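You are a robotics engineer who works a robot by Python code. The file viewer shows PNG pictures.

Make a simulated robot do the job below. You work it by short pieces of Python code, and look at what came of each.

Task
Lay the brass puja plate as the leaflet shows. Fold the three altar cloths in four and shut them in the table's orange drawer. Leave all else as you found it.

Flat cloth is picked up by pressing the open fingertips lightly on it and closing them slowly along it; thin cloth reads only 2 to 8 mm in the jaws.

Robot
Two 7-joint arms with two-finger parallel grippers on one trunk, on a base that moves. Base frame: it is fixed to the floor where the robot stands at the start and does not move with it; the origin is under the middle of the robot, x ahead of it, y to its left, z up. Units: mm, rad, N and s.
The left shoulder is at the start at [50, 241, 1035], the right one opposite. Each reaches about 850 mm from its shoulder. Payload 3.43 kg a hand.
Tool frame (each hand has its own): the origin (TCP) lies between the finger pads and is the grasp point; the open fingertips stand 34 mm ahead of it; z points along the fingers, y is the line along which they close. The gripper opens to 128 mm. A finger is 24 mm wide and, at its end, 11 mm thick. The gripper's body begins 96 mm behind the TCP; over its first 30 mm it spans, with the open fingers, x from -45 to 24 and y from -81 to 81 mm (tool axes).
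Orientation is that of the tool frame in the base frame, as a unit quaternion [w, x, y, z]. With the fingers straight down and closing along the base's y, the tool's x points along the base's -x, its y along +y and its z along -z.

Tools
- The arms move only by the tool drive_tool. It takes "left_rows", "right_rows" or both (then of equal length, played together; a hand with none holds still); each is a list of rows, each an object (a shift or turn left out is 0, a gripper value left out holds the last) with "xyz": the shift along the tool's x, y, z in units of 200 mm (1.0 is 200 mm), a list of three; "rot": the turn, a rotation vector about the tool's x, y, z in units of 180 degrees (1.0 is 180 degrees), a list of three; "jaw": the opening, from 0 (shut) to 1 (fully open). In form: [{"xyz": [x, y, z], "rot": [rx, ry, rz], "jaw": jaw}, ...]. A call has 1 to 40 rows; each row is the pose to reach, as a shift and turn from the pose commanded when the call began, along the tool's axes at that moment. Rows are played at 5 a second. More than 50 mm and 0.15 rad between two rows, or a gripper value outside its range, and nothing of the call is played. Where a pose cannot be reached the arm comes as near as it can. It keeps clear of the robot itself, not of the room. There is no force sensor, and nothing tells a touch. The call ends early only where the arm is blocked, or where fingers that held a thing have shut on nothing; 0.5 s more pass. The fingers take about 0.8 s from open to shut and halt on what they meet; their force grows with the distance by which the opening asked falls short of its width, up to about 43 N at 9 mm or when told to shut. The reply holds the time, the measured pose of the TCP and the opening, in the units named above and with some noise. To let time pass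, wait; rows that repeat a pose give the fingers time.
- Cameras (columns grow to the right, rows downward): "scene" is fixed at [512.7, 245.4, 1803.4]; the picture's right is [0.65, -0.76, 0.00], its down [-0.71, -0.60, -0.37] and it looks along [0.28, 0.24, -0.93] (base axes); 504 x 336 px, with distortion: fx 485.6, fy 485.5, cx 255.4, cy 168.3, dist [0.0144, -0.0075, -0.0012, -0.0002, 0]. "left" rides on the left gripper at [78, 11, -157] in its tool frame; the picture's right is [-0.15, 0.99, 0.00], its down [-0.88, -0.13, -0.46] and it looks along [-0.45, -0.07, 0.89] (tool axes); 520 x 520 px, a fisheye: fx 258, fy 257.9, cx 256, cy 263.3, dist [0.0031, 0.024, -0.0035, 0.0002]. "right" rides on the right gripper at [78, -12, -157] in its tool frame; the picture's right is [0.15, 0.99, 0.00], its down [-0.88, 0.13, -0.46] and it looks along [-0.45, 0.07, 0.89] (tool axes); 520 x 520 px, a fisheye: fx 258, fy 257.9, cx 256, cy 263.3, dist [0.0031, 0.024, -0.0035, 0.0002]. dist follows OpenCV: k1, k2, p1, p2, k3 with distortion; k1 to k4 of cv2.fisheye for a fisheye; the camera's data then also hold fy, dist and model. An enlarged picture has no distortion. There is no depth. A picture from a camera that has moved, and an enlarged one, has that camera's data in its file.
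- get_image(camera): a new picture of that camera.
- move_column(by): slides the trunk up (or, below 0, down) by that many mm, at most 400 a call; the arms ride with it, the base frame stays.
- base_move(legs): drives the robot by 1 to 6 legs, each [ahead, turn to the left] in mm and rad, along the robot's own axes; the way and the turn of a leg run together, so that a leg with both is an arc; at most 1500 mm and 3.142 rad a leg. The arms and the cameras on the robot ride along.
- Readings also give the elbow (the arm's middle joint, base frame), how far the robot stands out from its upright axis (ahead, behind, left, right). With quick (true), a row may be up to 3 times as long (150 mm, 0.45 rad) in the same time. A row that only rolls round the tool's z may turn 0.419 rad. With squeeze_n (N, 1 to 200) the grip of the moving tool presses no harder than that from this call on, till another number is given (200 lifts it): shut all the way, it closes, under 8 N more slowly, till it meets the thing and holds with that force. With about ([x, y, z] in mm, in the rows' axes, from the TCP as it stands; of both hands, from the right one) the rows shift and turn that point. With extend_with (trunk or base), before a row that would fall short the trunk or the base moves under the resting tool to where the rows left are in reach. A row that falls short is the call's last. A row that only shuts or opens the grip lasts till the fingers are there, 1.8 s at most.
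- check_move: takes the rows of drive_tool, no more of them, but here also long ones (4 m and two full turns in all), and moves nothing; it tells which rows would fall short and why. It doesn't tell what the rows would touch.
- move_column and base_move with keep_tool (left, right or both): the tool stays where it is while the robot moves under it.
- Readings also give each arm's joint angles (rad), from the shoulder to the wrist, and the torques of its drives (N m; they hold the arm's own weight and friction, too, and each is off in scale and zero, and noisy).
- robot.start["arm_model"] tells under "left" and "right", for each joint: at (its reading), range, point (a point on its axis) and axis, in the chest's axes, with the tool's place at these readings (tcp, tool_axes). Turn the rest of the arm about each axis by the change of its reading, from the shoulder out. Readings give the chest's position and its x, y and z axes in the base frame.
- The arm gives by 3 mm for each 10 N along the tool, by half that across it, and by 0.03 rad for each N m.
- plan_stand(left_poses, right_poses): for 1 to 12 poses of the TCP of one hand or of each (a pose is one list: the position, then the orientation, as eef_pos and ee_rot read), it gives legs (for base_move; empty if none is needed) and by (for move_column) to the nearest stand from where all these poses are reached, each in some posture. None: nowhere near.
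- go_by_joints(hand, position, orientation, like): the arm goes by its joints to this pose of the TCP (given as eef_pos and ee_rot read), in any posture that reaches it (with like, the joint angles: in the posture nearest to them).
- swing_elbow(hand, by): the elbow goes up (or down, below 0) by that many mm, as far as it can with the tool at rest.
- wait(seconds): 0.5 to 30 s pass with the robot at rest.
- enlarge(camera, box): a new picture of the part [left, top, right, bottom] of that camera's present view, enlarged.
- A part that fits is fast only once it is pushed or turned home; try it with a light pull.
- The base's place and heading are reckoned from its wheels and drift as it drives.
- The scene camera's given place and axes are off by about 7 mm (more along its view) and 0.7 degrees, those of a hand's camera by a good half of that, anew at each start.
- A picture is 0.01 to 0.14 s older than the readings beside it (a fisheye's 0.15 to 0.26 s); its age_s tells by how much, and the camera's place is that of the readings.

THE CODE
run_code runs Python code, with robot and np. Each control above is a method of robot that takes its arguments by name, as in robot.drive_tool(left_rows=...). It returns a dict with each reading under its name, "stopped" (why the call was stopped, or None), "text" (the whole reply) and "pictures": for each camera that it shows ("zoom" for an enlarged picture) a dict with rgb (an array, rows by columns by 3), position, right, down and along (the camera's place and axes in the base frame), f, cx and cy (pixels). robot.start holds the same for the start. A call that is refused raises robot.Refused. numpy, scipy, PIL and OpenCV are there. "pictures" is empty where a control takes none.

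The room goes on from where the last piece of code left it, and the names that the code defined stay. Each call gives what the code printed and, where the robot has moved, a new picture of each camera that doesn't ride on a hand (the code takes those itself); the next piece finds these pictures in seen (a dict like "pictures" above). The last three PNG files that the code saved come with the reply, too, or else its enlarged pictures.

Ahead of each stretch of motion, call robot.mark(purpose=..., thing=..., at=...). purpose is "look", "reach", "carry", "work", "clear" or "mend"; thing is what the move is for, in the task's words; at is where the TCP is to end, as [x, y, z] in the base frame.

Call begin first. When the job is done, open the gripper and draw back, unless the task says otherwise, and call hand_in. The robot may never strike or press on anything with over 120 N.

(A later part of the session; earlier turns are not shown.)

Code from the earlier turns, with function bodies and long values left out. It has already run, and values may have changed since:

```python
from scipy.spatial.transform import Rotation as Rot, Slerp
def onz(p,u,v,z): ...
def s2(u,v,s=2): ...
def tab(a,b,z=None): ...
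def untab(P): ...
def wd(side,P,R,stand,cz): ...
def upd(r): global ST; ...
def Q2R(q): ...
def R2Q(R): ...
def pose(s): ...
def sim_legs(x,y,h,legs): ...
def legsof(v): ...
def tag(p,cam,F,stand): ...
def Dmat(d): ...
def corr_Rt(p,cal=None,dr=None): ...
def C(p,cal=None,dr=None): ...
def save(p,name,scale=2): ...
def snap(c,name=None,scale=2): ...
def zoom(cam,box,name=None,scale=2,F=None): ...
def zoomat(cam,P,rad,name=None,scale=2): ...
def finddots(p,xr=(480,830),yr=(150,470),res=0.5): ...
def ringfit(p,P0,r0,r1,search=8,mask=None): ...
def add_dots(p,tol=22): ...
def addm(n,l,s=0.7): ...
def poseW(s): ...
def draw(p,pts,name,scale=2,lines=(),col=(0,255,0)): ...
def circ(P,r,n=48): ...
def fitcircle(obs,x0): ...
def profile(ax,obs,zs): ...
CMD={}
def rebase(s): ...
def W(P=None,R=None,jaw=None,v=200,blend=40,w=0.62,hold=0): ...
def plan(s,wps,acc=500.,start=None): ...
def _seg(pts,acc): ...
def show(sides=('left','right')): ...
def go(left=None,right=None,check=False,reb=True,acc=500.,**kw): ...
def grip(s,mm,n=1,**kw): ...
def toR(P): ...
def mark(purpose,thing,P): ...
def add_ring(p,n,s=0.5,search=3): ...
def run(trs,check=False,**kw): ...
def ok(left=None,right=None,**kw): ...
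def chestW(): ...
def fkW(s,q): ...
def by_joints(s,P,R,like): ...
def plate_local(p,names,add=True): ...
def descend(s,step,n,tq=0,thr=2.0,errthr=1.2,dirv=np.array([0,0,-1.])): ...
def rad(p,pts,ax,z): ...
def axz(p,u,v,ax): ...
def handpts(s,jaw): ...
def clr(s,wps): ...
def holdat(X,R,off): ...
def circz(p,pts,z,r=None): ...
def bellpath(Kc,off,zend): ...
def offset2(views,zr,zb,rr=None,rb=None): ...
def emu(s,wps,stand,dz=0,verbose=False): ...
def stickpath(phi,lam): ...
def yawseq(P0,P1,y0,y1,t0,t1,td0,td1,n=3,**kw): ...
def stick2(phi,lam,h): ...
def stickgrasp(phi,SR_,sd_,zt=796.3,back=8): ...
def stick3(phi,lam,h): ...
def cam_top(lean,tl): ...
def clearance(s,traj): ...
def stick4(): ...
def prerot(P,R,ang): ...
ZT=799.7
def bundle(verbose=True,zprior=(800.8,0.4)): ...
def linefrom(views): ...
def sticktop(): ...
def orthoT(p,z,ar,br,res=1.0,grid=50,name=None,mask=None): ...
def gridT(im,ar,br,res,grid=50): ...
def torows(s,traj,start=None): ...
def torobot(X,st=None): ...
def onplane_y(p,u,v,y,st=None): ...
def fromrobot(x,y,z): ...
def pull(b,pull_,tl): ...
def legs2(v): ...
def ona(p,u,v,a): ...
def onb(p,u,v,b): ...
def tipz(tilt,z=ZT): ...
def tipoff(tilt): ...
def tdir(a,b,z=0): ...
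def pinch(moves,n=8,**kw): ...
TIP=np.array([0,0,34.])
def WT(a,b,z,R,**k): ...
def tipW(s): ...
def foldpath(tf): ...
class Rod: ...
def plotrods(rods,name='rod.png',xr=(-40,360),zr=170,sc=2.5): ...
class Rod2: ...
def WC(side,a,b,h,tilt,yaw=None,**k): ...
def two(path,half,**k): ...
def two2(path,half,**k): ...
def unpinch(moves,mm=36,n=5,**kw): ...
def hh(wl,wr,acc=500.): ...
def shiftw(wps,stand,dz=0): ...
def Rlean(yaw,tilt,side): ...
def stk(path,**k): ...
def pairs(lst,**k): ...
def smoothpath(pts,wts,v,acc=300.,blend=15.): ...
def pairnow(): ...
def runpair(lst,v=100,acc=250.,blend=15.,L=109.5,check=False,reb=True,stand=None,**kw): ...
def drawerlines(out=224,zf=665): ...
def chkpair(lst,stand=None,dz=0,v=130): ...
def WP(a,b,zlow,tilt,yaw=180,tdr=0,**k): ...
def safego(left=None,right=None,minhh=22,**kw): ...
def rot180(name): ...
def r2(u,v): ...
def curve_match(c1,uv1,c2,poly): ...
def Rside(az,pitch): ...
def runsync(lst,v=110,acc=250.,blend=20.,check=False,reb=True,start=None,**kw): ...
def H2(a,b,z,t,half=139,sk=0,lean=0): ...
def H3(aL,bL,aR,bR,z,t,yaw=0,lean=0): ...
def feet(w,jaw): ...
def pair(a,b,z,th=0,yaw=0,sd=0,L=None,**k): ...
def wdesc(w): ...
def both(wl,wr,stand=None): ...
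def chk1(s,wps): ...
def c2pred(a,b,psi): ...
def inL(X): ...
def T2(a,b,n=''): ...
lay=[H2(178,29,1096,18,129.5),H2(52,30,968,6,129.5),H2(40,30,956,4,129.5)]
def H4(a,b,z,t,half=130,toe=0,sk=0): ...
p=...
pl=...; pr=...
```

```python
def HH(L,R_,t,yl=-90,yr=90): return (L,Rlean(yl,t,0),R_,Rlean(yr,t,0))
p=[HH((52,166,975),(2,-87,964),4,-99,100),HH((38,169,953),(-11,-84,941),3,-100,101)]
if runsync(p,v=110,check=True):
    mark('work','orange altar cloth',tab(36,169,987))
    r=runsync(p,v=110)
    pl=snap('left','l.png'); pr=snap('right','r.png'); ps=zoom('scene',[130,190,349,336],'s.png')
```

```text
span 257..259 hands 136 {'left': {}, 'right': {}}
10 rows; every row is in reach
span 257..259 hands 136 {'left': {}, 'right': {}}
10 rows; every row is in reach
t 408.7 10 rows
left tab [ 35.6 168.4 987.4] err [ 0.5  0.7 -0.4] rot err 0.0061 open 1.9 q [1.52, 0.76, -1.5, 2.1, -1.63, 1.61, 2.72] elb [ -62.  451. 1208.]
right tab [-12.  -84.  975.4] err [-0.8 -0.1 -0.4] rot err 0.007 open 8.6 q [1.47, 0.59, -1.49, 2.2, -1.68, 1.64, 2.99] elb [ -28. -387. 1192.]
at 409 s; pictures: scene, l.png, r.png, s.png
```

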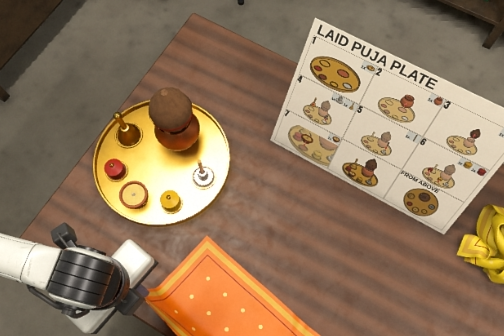

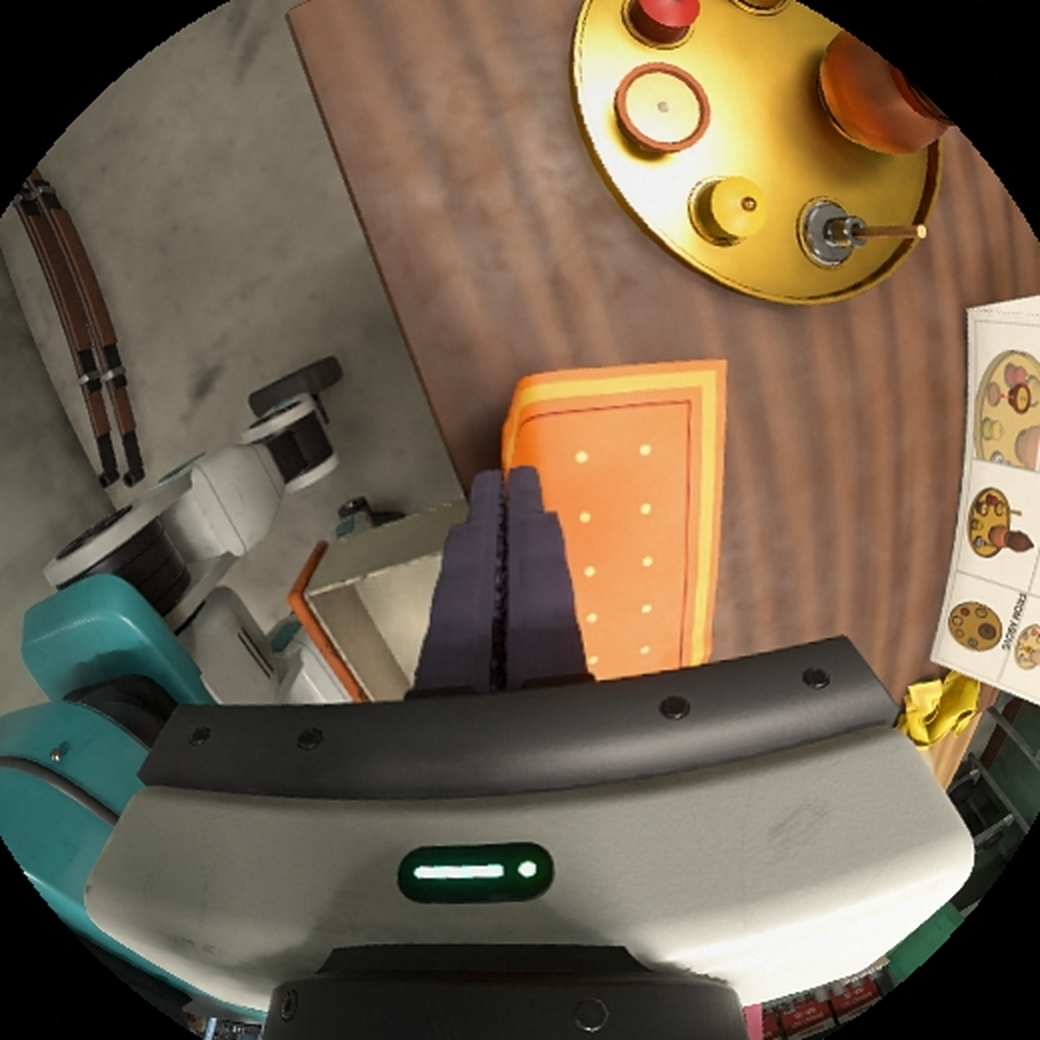

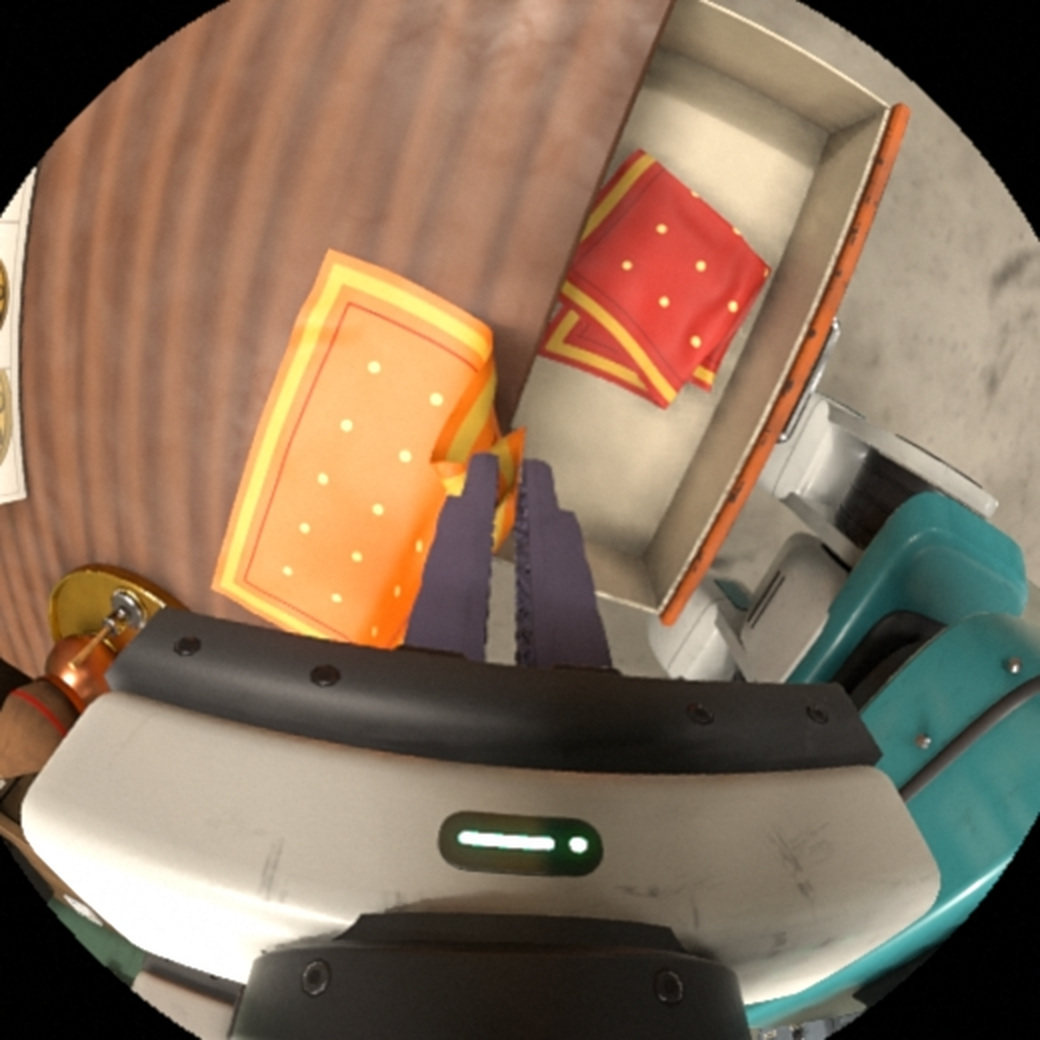

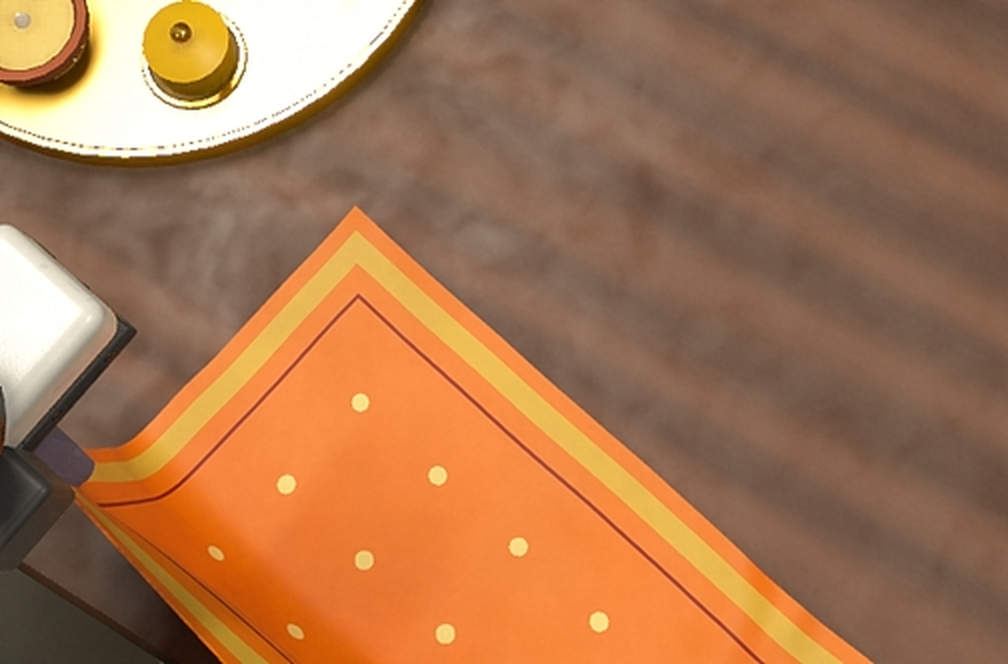

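```python
print('BL',untab(onz(C(pl),*s2(726,360),ZT+2)).round(1),untab(onz(C(pr),*s2(212,588),ZT+2)).round(1)); print('BR',untab(onz(C(pr),*s2(329,250),ZT+2)).round(1))
zr=zoom('right',[195,150,315,270],'zr.png'); orthoT(pr,ZT+2,(-30,240),(-200,200),0.45,50,'o.png');
```

```text
BL [202.5 155.3 801.7] [203.1 155.7 801.7]
BR [ 144.8 -147.4  801.7]
at 409 s; pictures: zr.png, o.png
```

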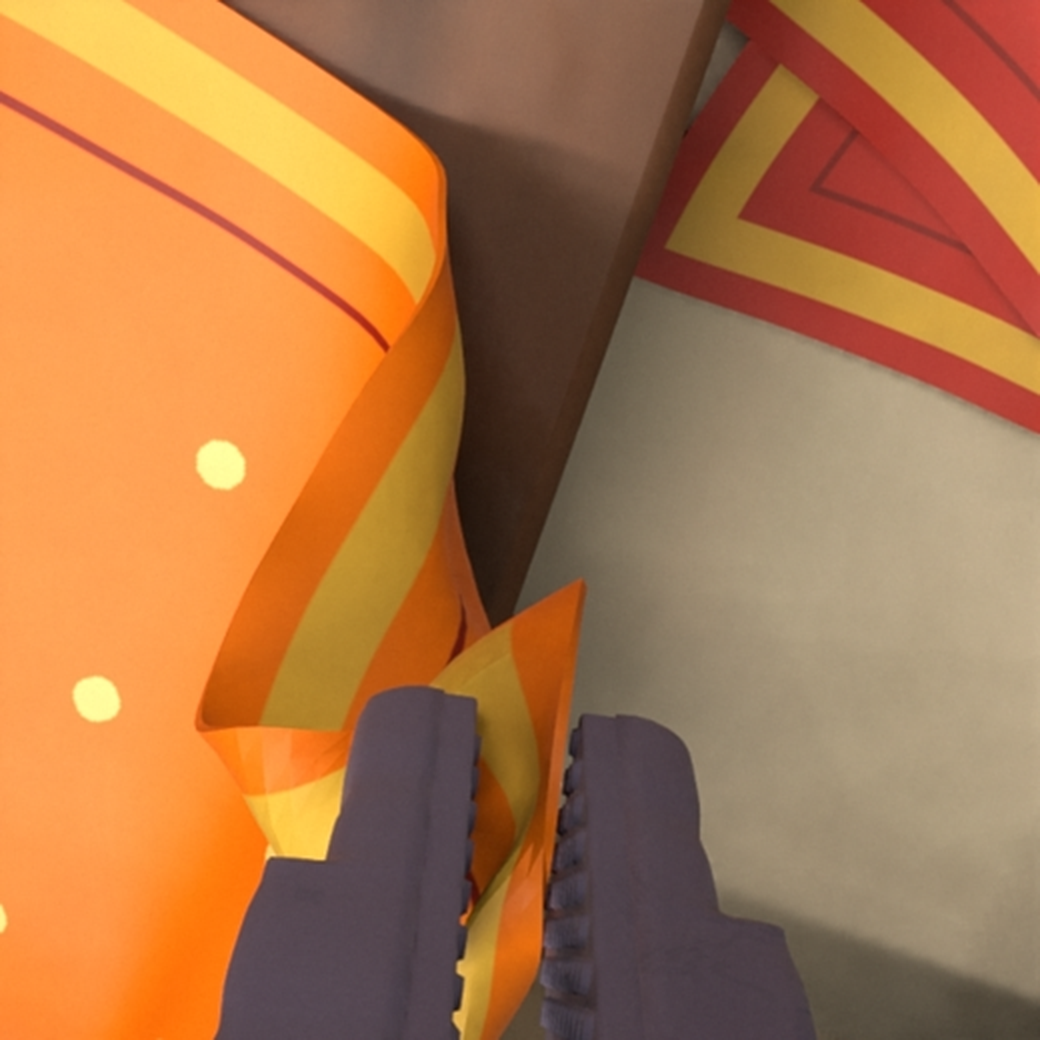

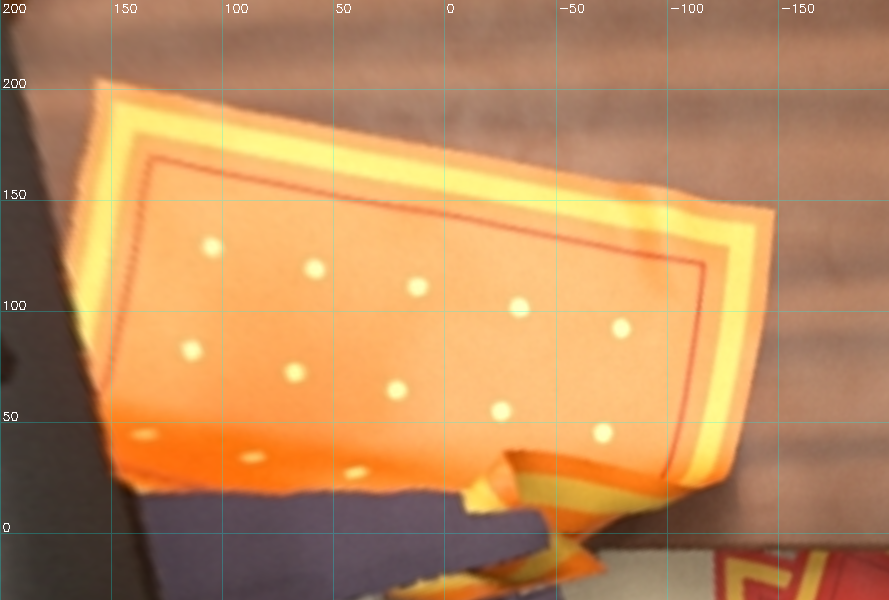

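```python
def HL(L,R_,tl,tr_,yl,yr,ll,lr): return (L,Rlean(yl,tl,ll),R_,Rlean(yr,tr_,lr))
p1=[HL((118,156,902),(64,-102,894),-3,6,-100,103,2,14),HL((165,147,850),(112,-112,848),-6,9,-100,104,3,32)]
p2=[HL((188,143,813),(135,-116,817),-7,9,-100,104,3,34)]
print(runsync(p1+p2,v=110,check=True))
```

```text
span 257..264 hands 48 {'left': {'table': 11.2}, 'right': {'table': 10.3}}
14 rows; every row is in reach
True
at 409 s; pictures: scene
```

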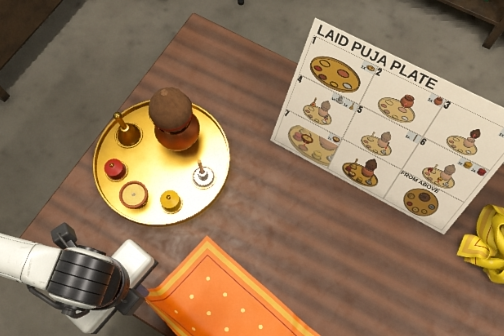

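```python
mark('work','orange altar cloth',tab(192,143,847))
r=runsync(p1,v=110)
pl=snap('left','l.png'); zr=zoom('right',[170,150,390,370],'zr.png'); ps=zoom('scene',[130,190,349,336],'s.png')
```

```text
span 257..264 hands 54 {'left': {'table': 48.4}, 'right': {'table': 41.7}}
12 rows; every row is in reach
t 411.7 12 rows
left tab [168.5 148.4 882.7] err [0.  0.3 1.1] rot err 0.0065 open 1.9 q [1.37, 0.43, -1.56, 1.25, -1.61, 1.48, 2.19] elb [ -14.  361. 1159.]
right tab [106.2 -93.  876.4] err [ 0.6 -1.1  0.1] rot err 0.0083 open 8.6 q [1.43, 0.13, -1.85, 1.49, -1.93, 1.78, 2.7] elb [  11. -252. 1168.]
at 412 s; pictures: scene, l.png, zr.png, s.png
```

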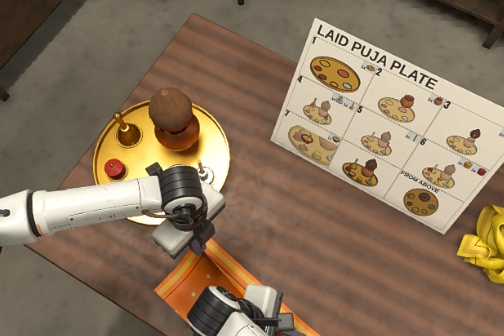

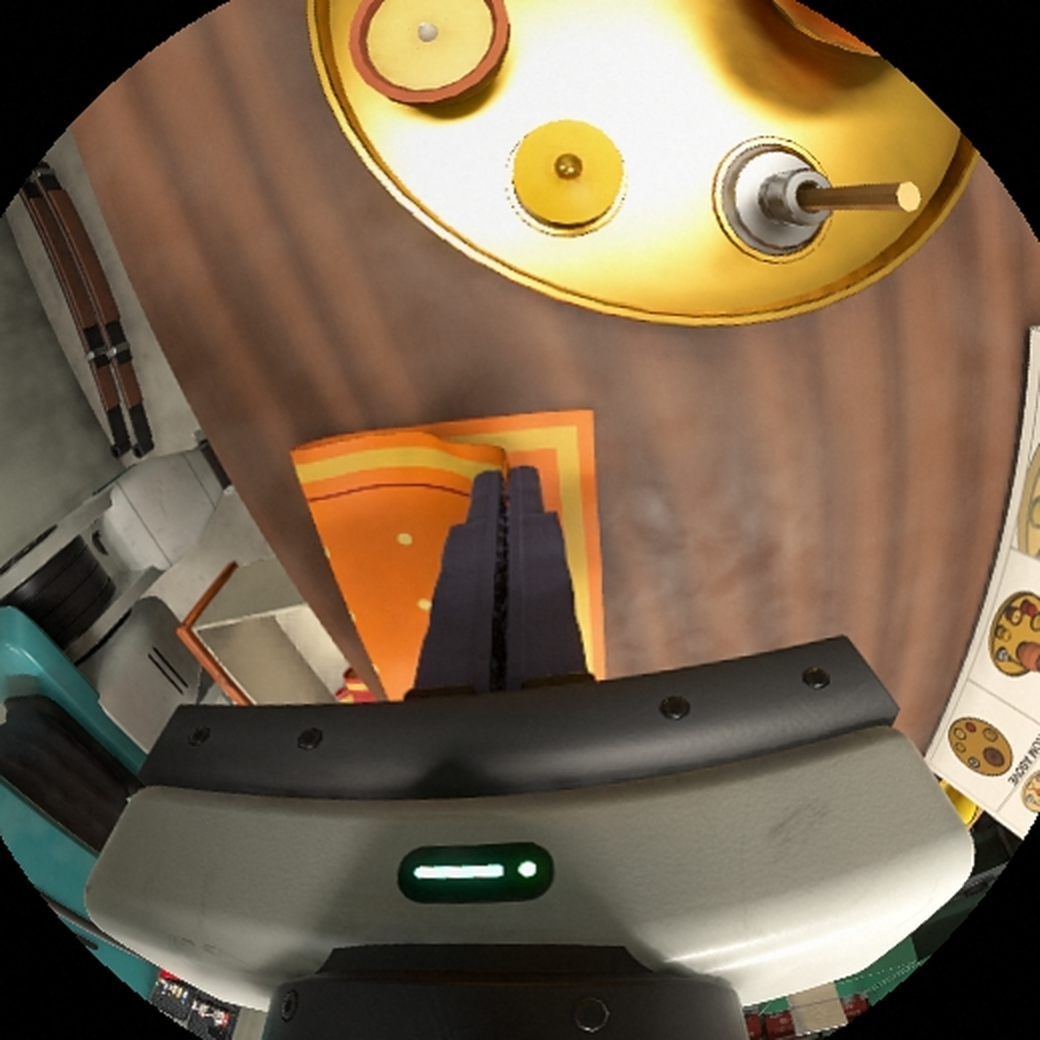

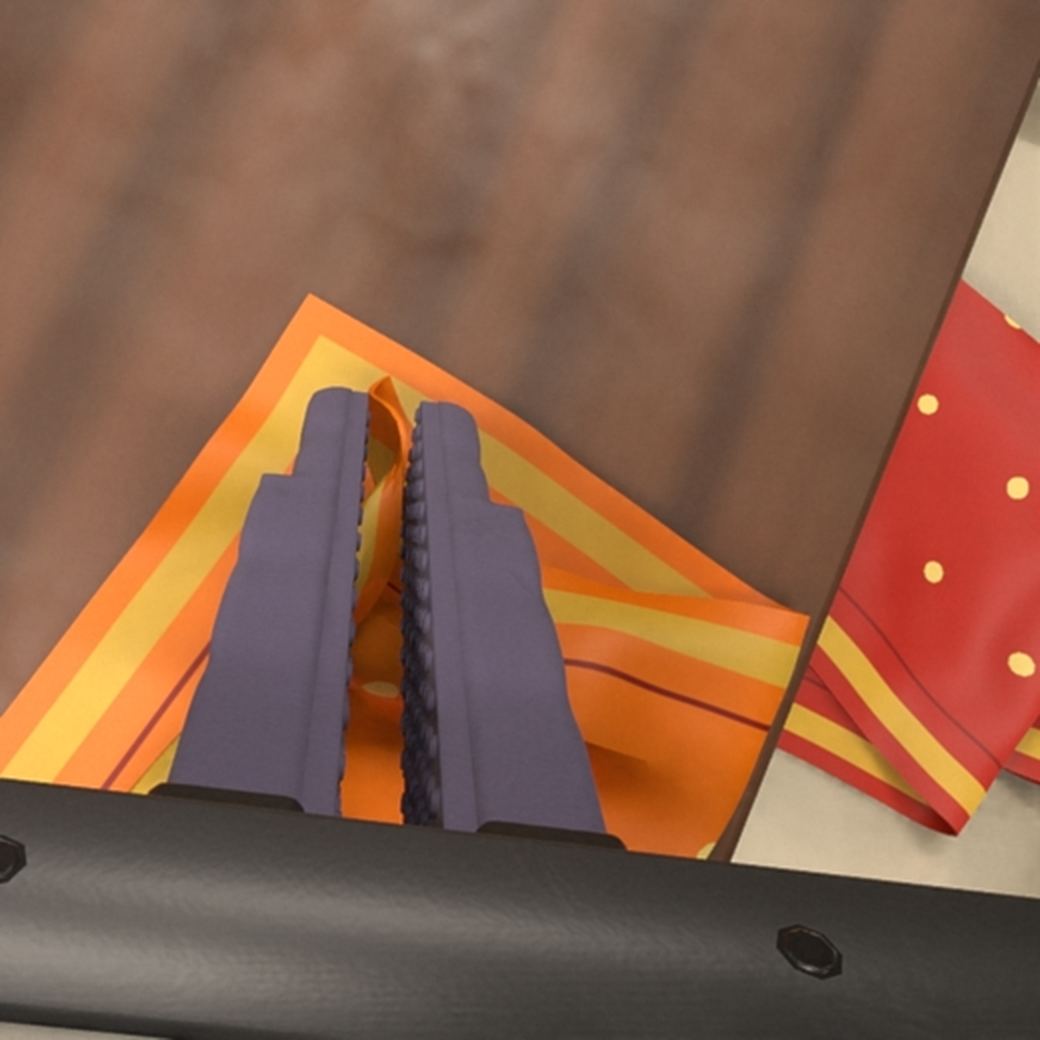

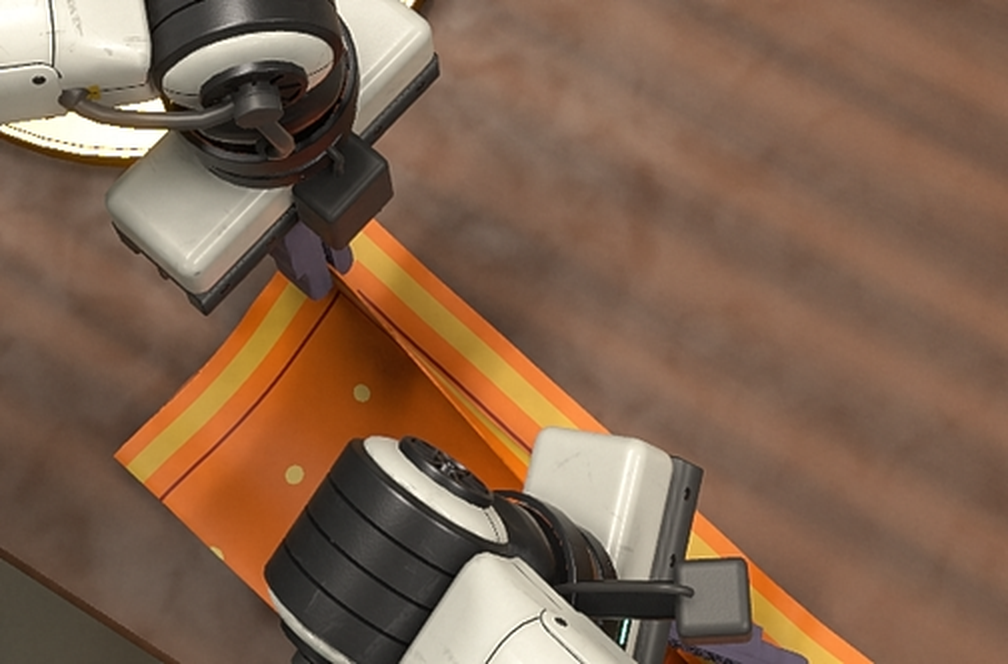

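```python
zr=zoom('right',[215,205,315,305],'zr.png'); pr=snap('right','r.png')
PR,RR=poseW('right'); tipR=PR+RR@TIP
L=[np.array([tipR+RR@np.array([x,y,z]) for x,z in[(-12,-40),(-12,0),(12,0),(12,-40)]]) for y in(-4.3,4.3)]
draw(zr,[tipR+RR@np.array([x,0,z]) for x in(-12,0,12,24) for z in(-20,0,20)],'zr.png',2,L)
orthoT(pr,ZT+3,(-30,240),(-200,200),0.45,50,'o.png');
```

```text
at 412 s; pictures: r.png, zr.png, o.png
```

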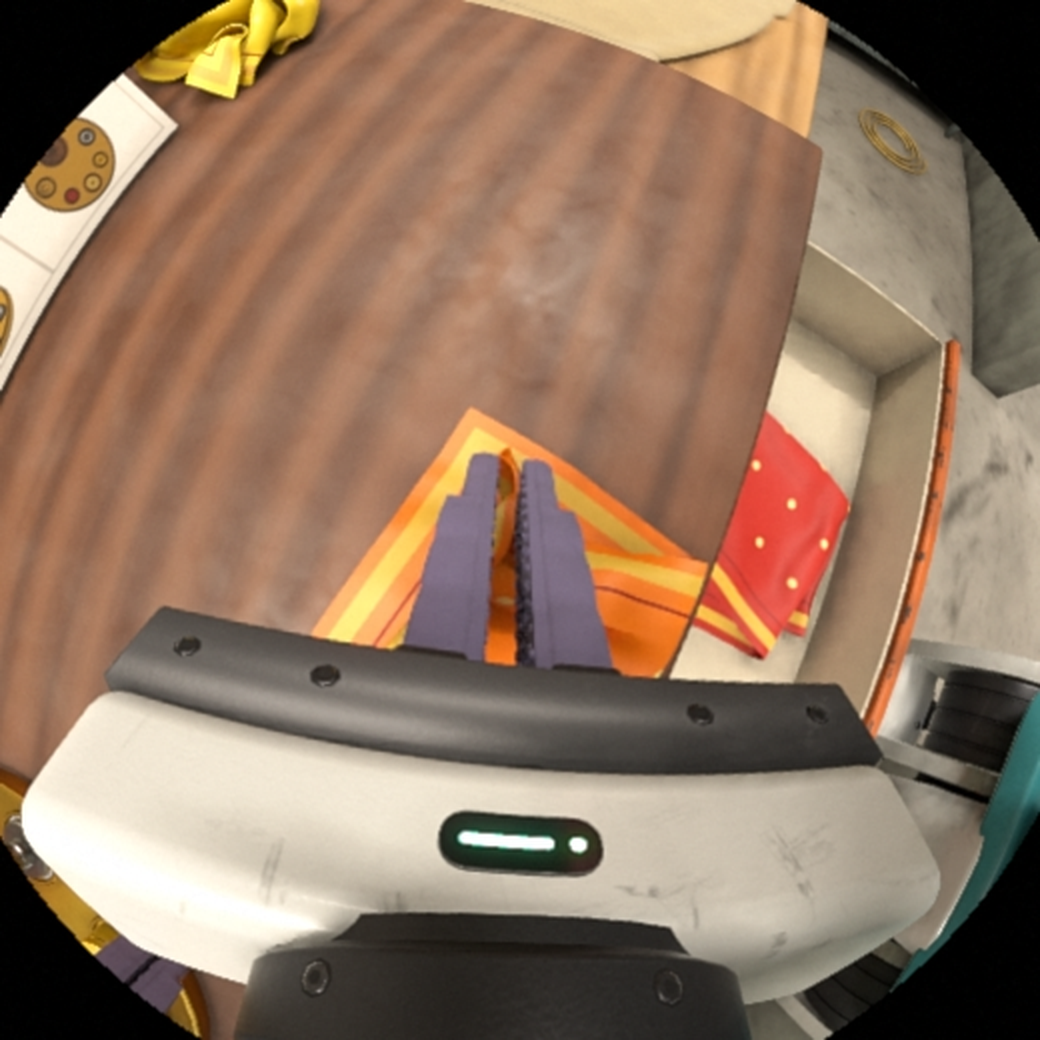

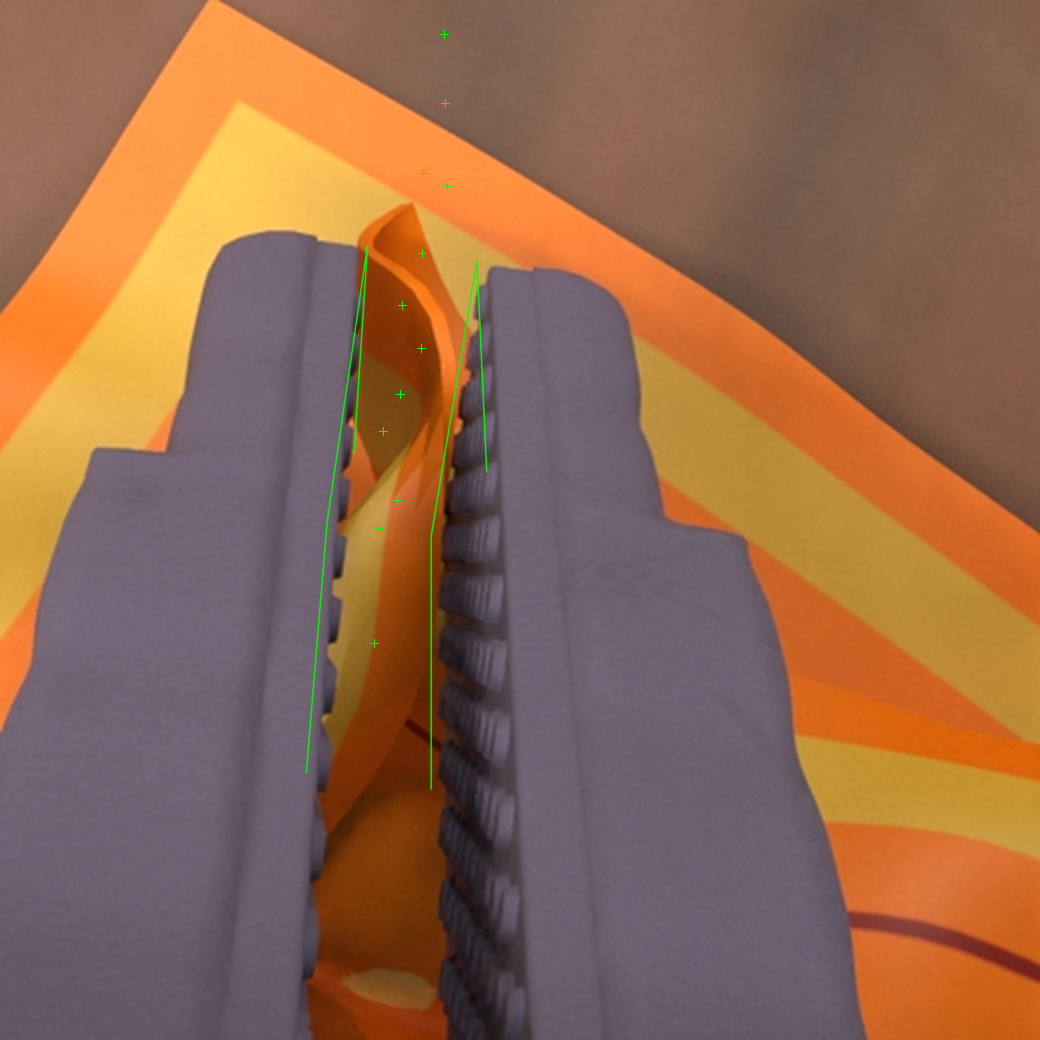

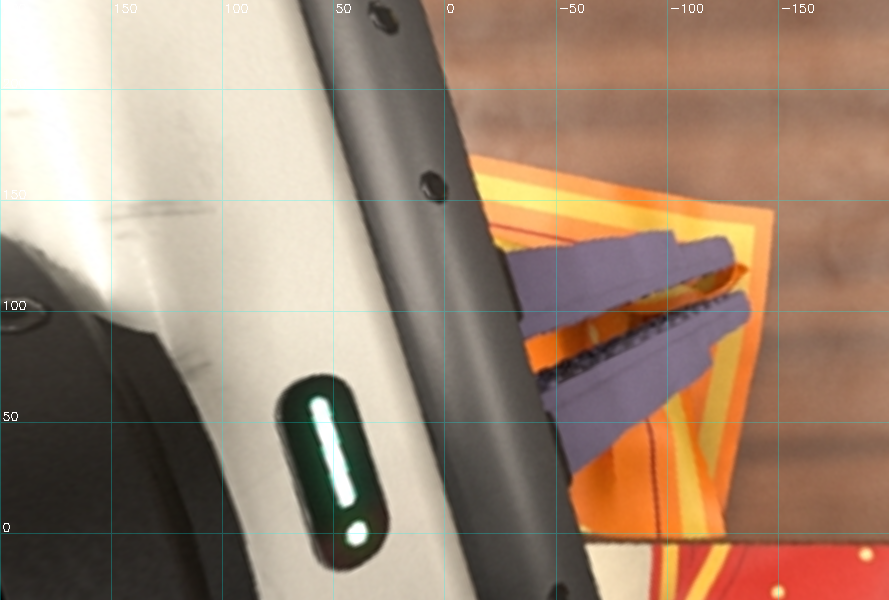

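```python
p2=[HL((189,143,813),(141,-126,816),-7,9,-100,102,2,26)]
if runsync(p2,v=70,check=True):
    r=runsync(p2,v=70)
    pl=snap('left','l.png'); zr=zoom('right',[170,150,390,370],'zr.png'); ps=zoom('scene',[130,190,349,336],'s.png')
```

```text
span 264..273 hands 56 {'left': {'table': 11.4}, 'right': {'table': 10.3}}
6 rows; every row is in reach
span 264..273 hands 56 {'left': {'table': 11.4}, 'right': {'table': 10.3}}
6 rows; every row is in reach
t 413.6 6 rows
left tab [192.4 141.9 847.4] err [ 0.4  2.4 -0.7] rot err 0.007 open 1.9 q [1.32, 0.3, -1.58, 1.01, -1.62, 1.44, 2.09] elb [  -6.  325. 1143.]
right tab [ 135.7 -108.5  845.8] err [ 0.5 -2.7  0.4] rot err 0.0092 open 8.9 q [1.39, 0.21, -1.85, 1.44, -1.99, 1.63, 2.65] elb [   6. -277. 1156.]
at 414 s; pictures: scene, l.png, zr.png, s.png
```

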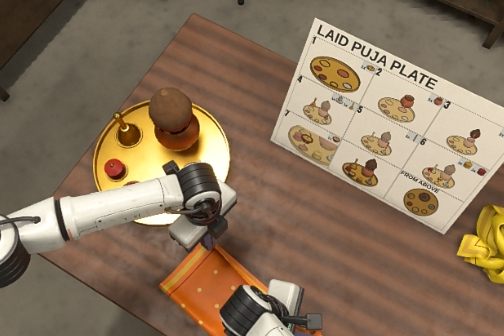

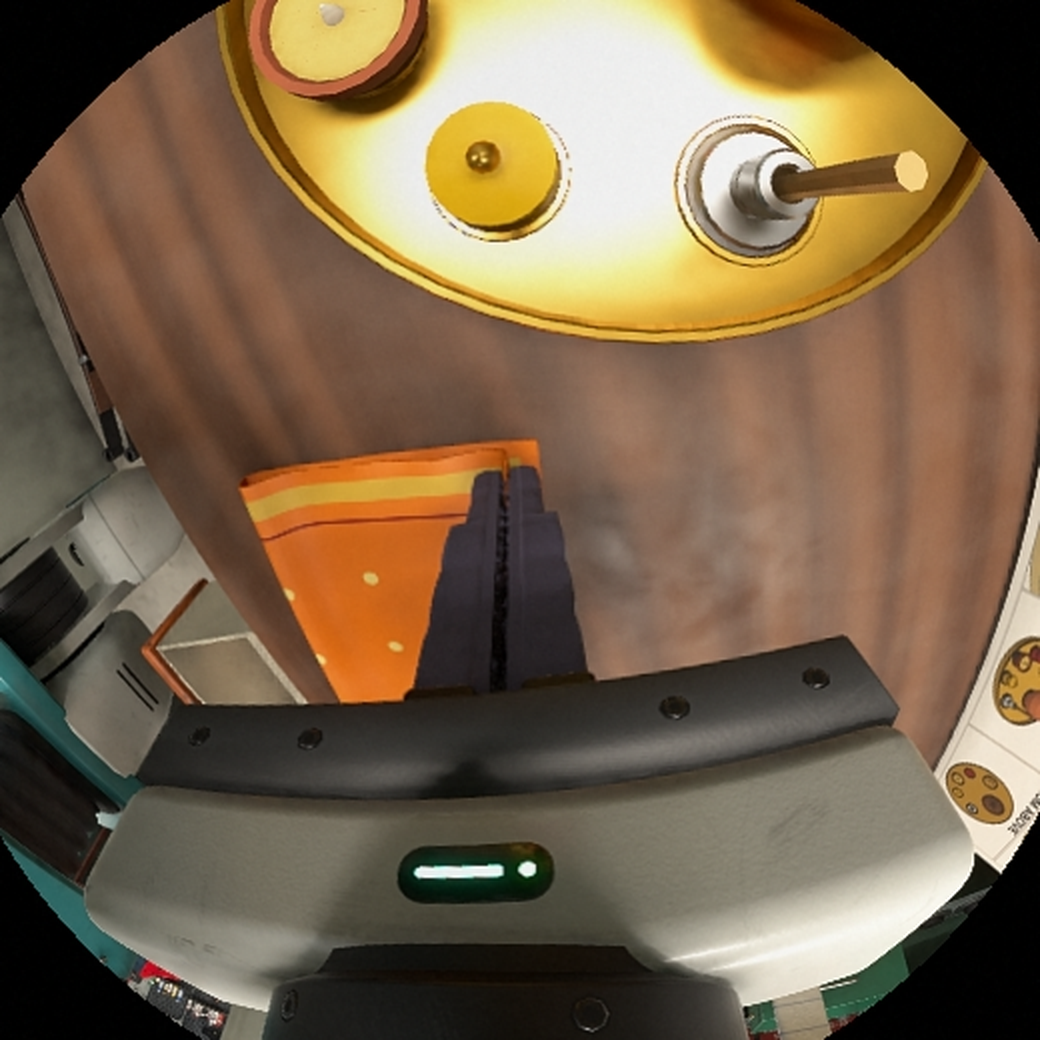

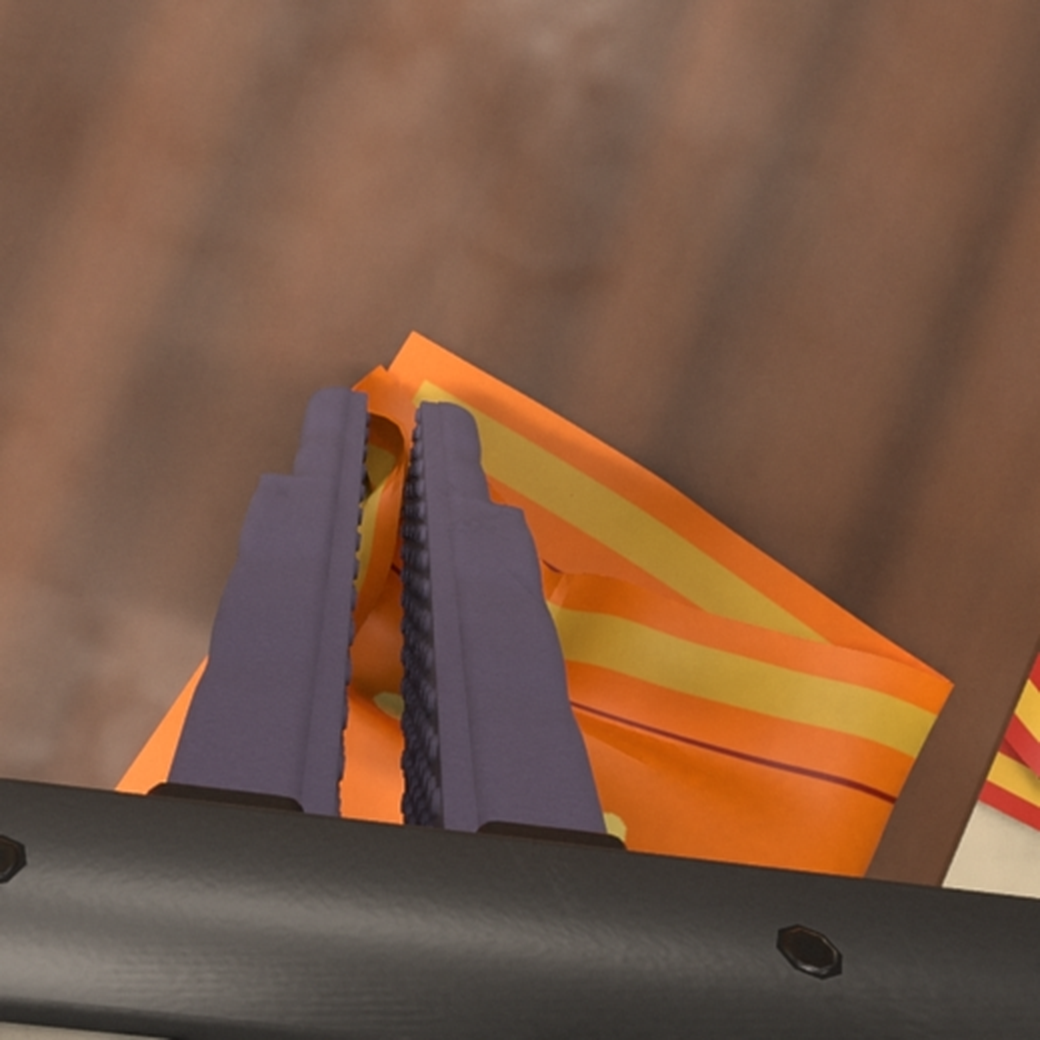

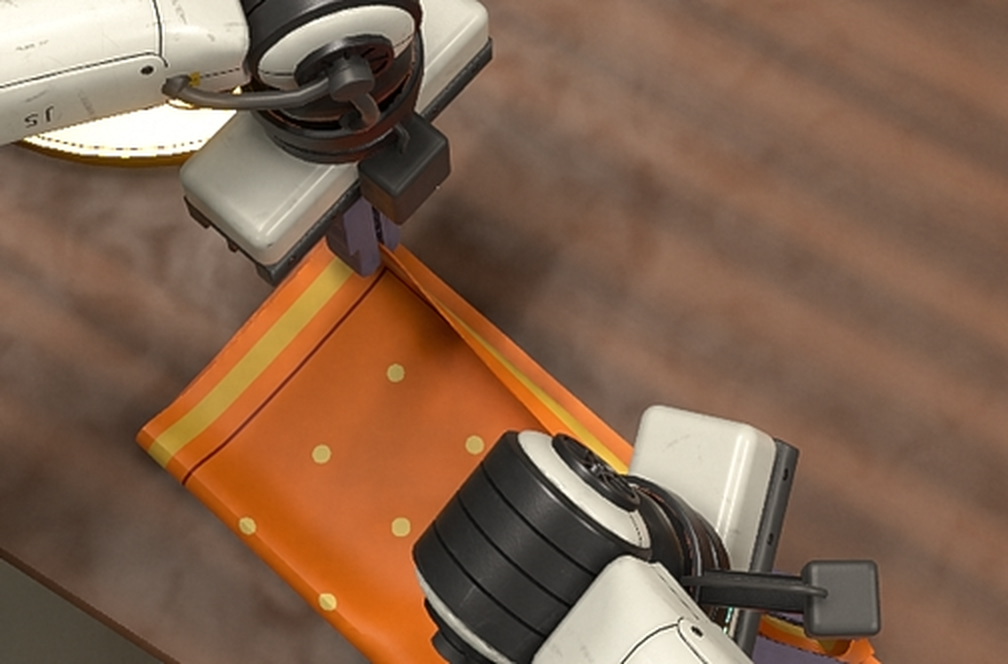

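```python
rebase('left'); rebase('right')
mark('clear','orange altar cloth',tab(200,140,915))
trs={}; u=np.array([0.982,-0.19,0])
for s,(d,dz0,yaw,db) in {'left':(27,-1.5,-100,0),'right':(27,-1,100,0)}.items():
    P,R=CMD[s]; tr=[]; n=5
    for i in range(1,n+1):
        f=(i-1)/n
        tr.append((P+tdir(*(u*d*f+[0,0,dz0*min(1,2*f)+1.5*f])),R,((8 if s=='right' else 2.5)*(1-i/n)+44*i/n)/128))
    tr.append((P+tdir(*(u*(d+3)+[0,0,1])),R,44/128)); tr.append((P+tdir(*(u*(d+6)+[0,0,5])),R,46/128))
    tip0=P+R@TIP; R1=Rlean(yaw,0,0)
    for k,(da,dz) in enumerate([(7,17),(5,38),(0,60),(-6,72)]):
        f=(k+1)/4; Rk=Rot.from_rotvec(Rot.from_matrix(R1@R.T).as_rotvec()*f).as_matrix()@R
        tr.append((holdat(tip0+tdir(*(u*(d+da)+[0,0,dz])),Rk,TIP),Rk,50/128))
    trs[s]=tr
r=run(trs,True)
if 'short' not in r['text']:
    run(trs)
    pl=snap('left','l.png'); pr=snap('right'); zr=zoom('right',[215,170,405,360],'zr.png'); ps=zoom('scene',[130,190,349,336],'s.png')
```

```text
11 rows; every row is in reach
t 421.1 11 rows
left tab [209.9 139.7 919.7] err [-0.5 -3.3 -0. ] rot err 0.0057 open 49.7 q [1.45, 0.35, -1.57, 1.16, -1.66, 1.49, 2.2] elb [  -2.  337. 1182.]
right tab [ 161.6 -129.3  921.6] err [-0.1  2.3 -0. ] rot err 0.0011 open 50.2 q [1.44, 0.52, -1.57, 1.48, -1.68, 1.5, 2.37] elb [ -18. -368. 1181.]
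at 421 s; pictures: scene, l.png, zr.png, s.png
```

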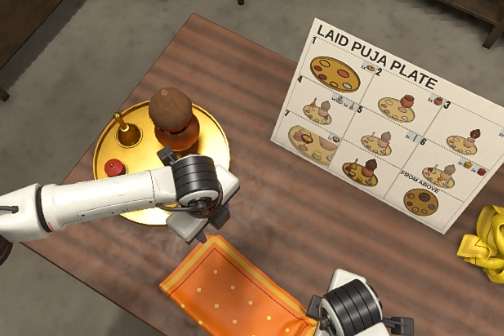

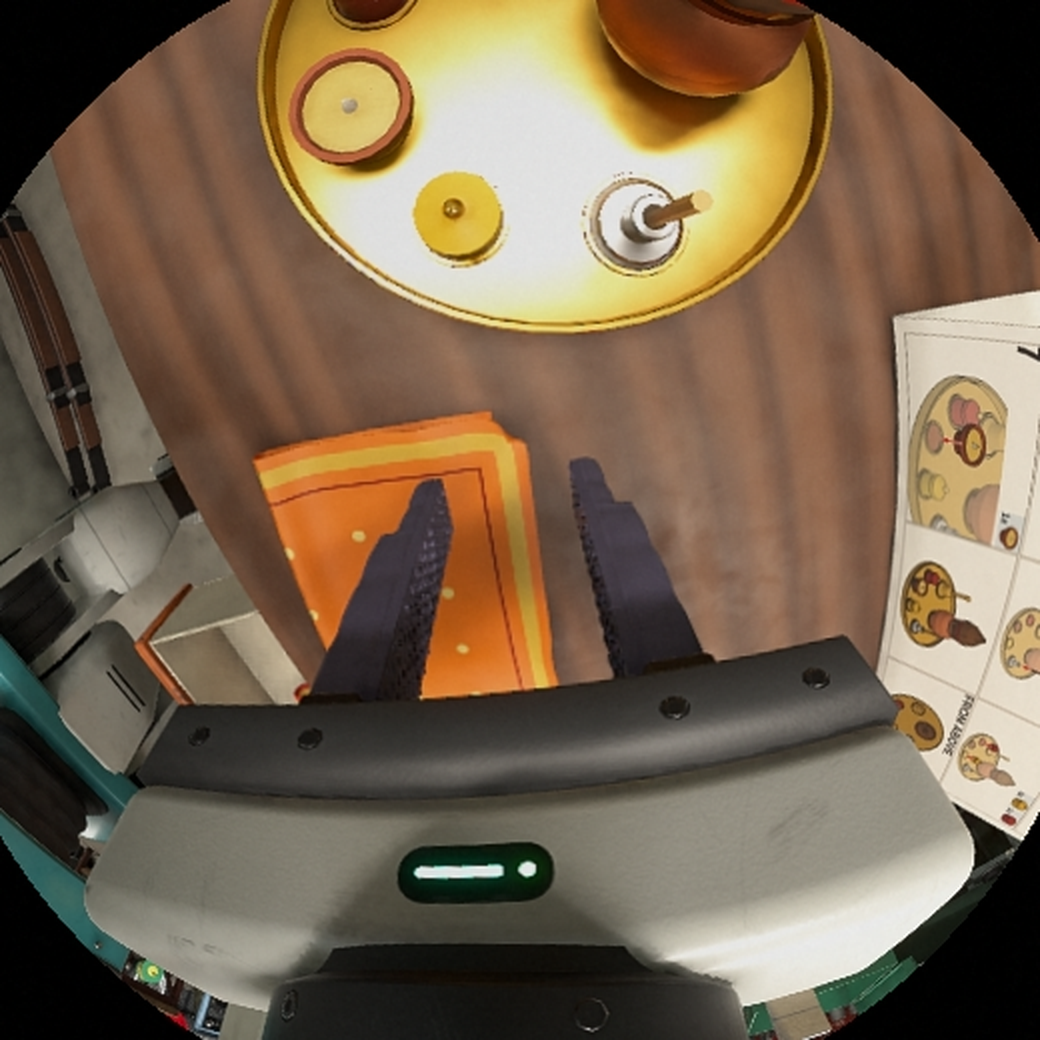

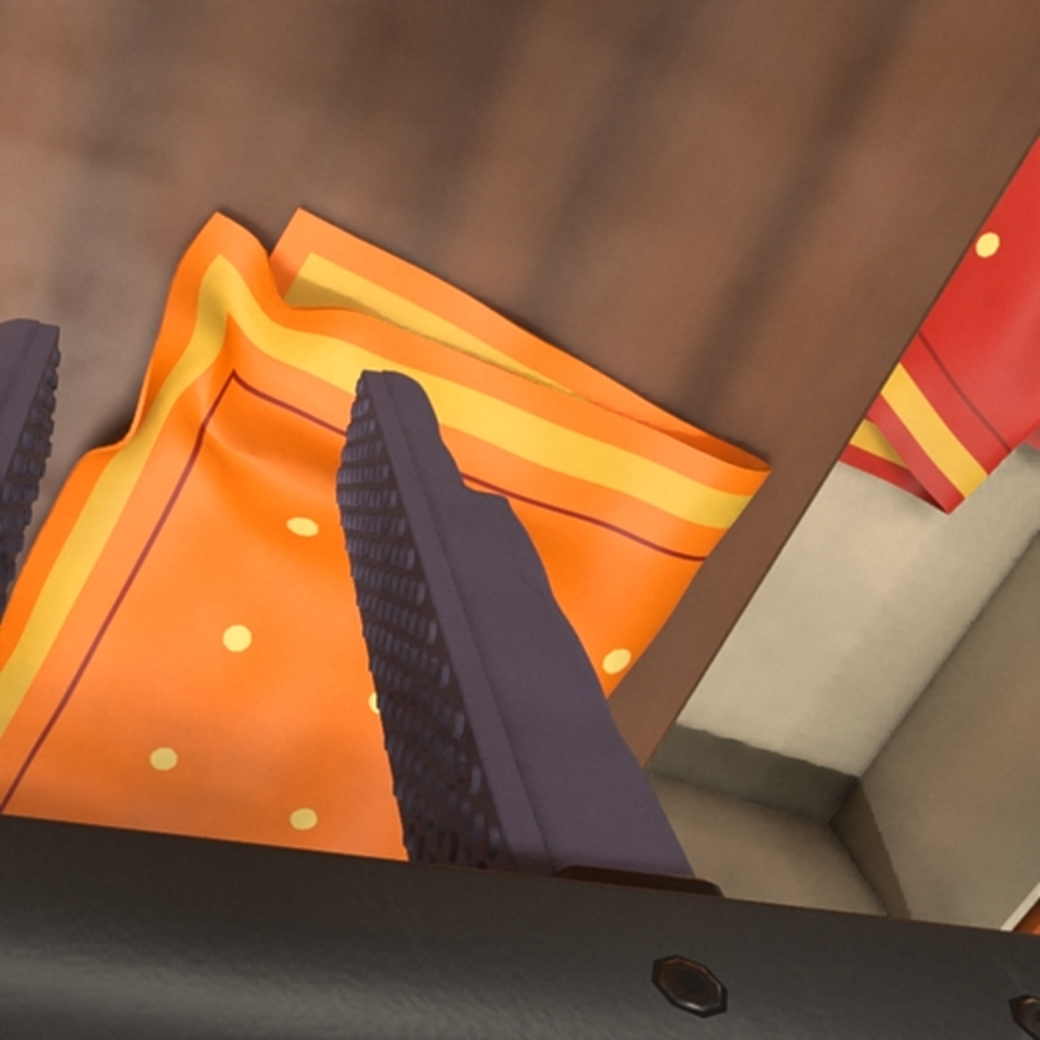

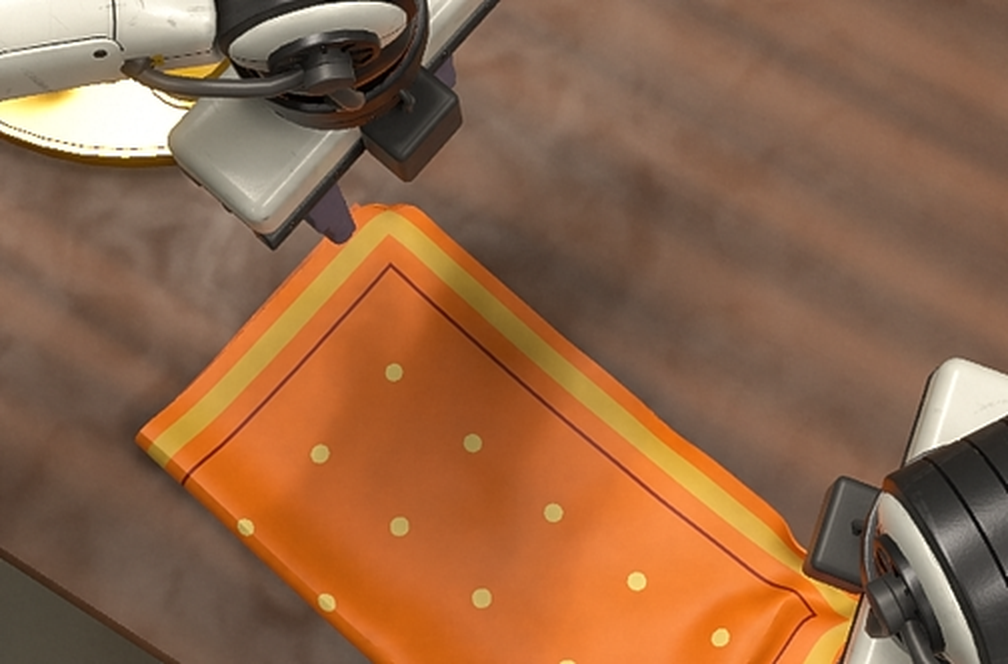

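```python
orthoT(zr,ZT+3,(-20,210),(-180,-20),0.25,20,'o.png'); orthoT(pl,ZT+3,(20,250),(0,200),0.3,20,'o2.png');
```

```text
at 421 s; pictures: o.png, o2.png
```

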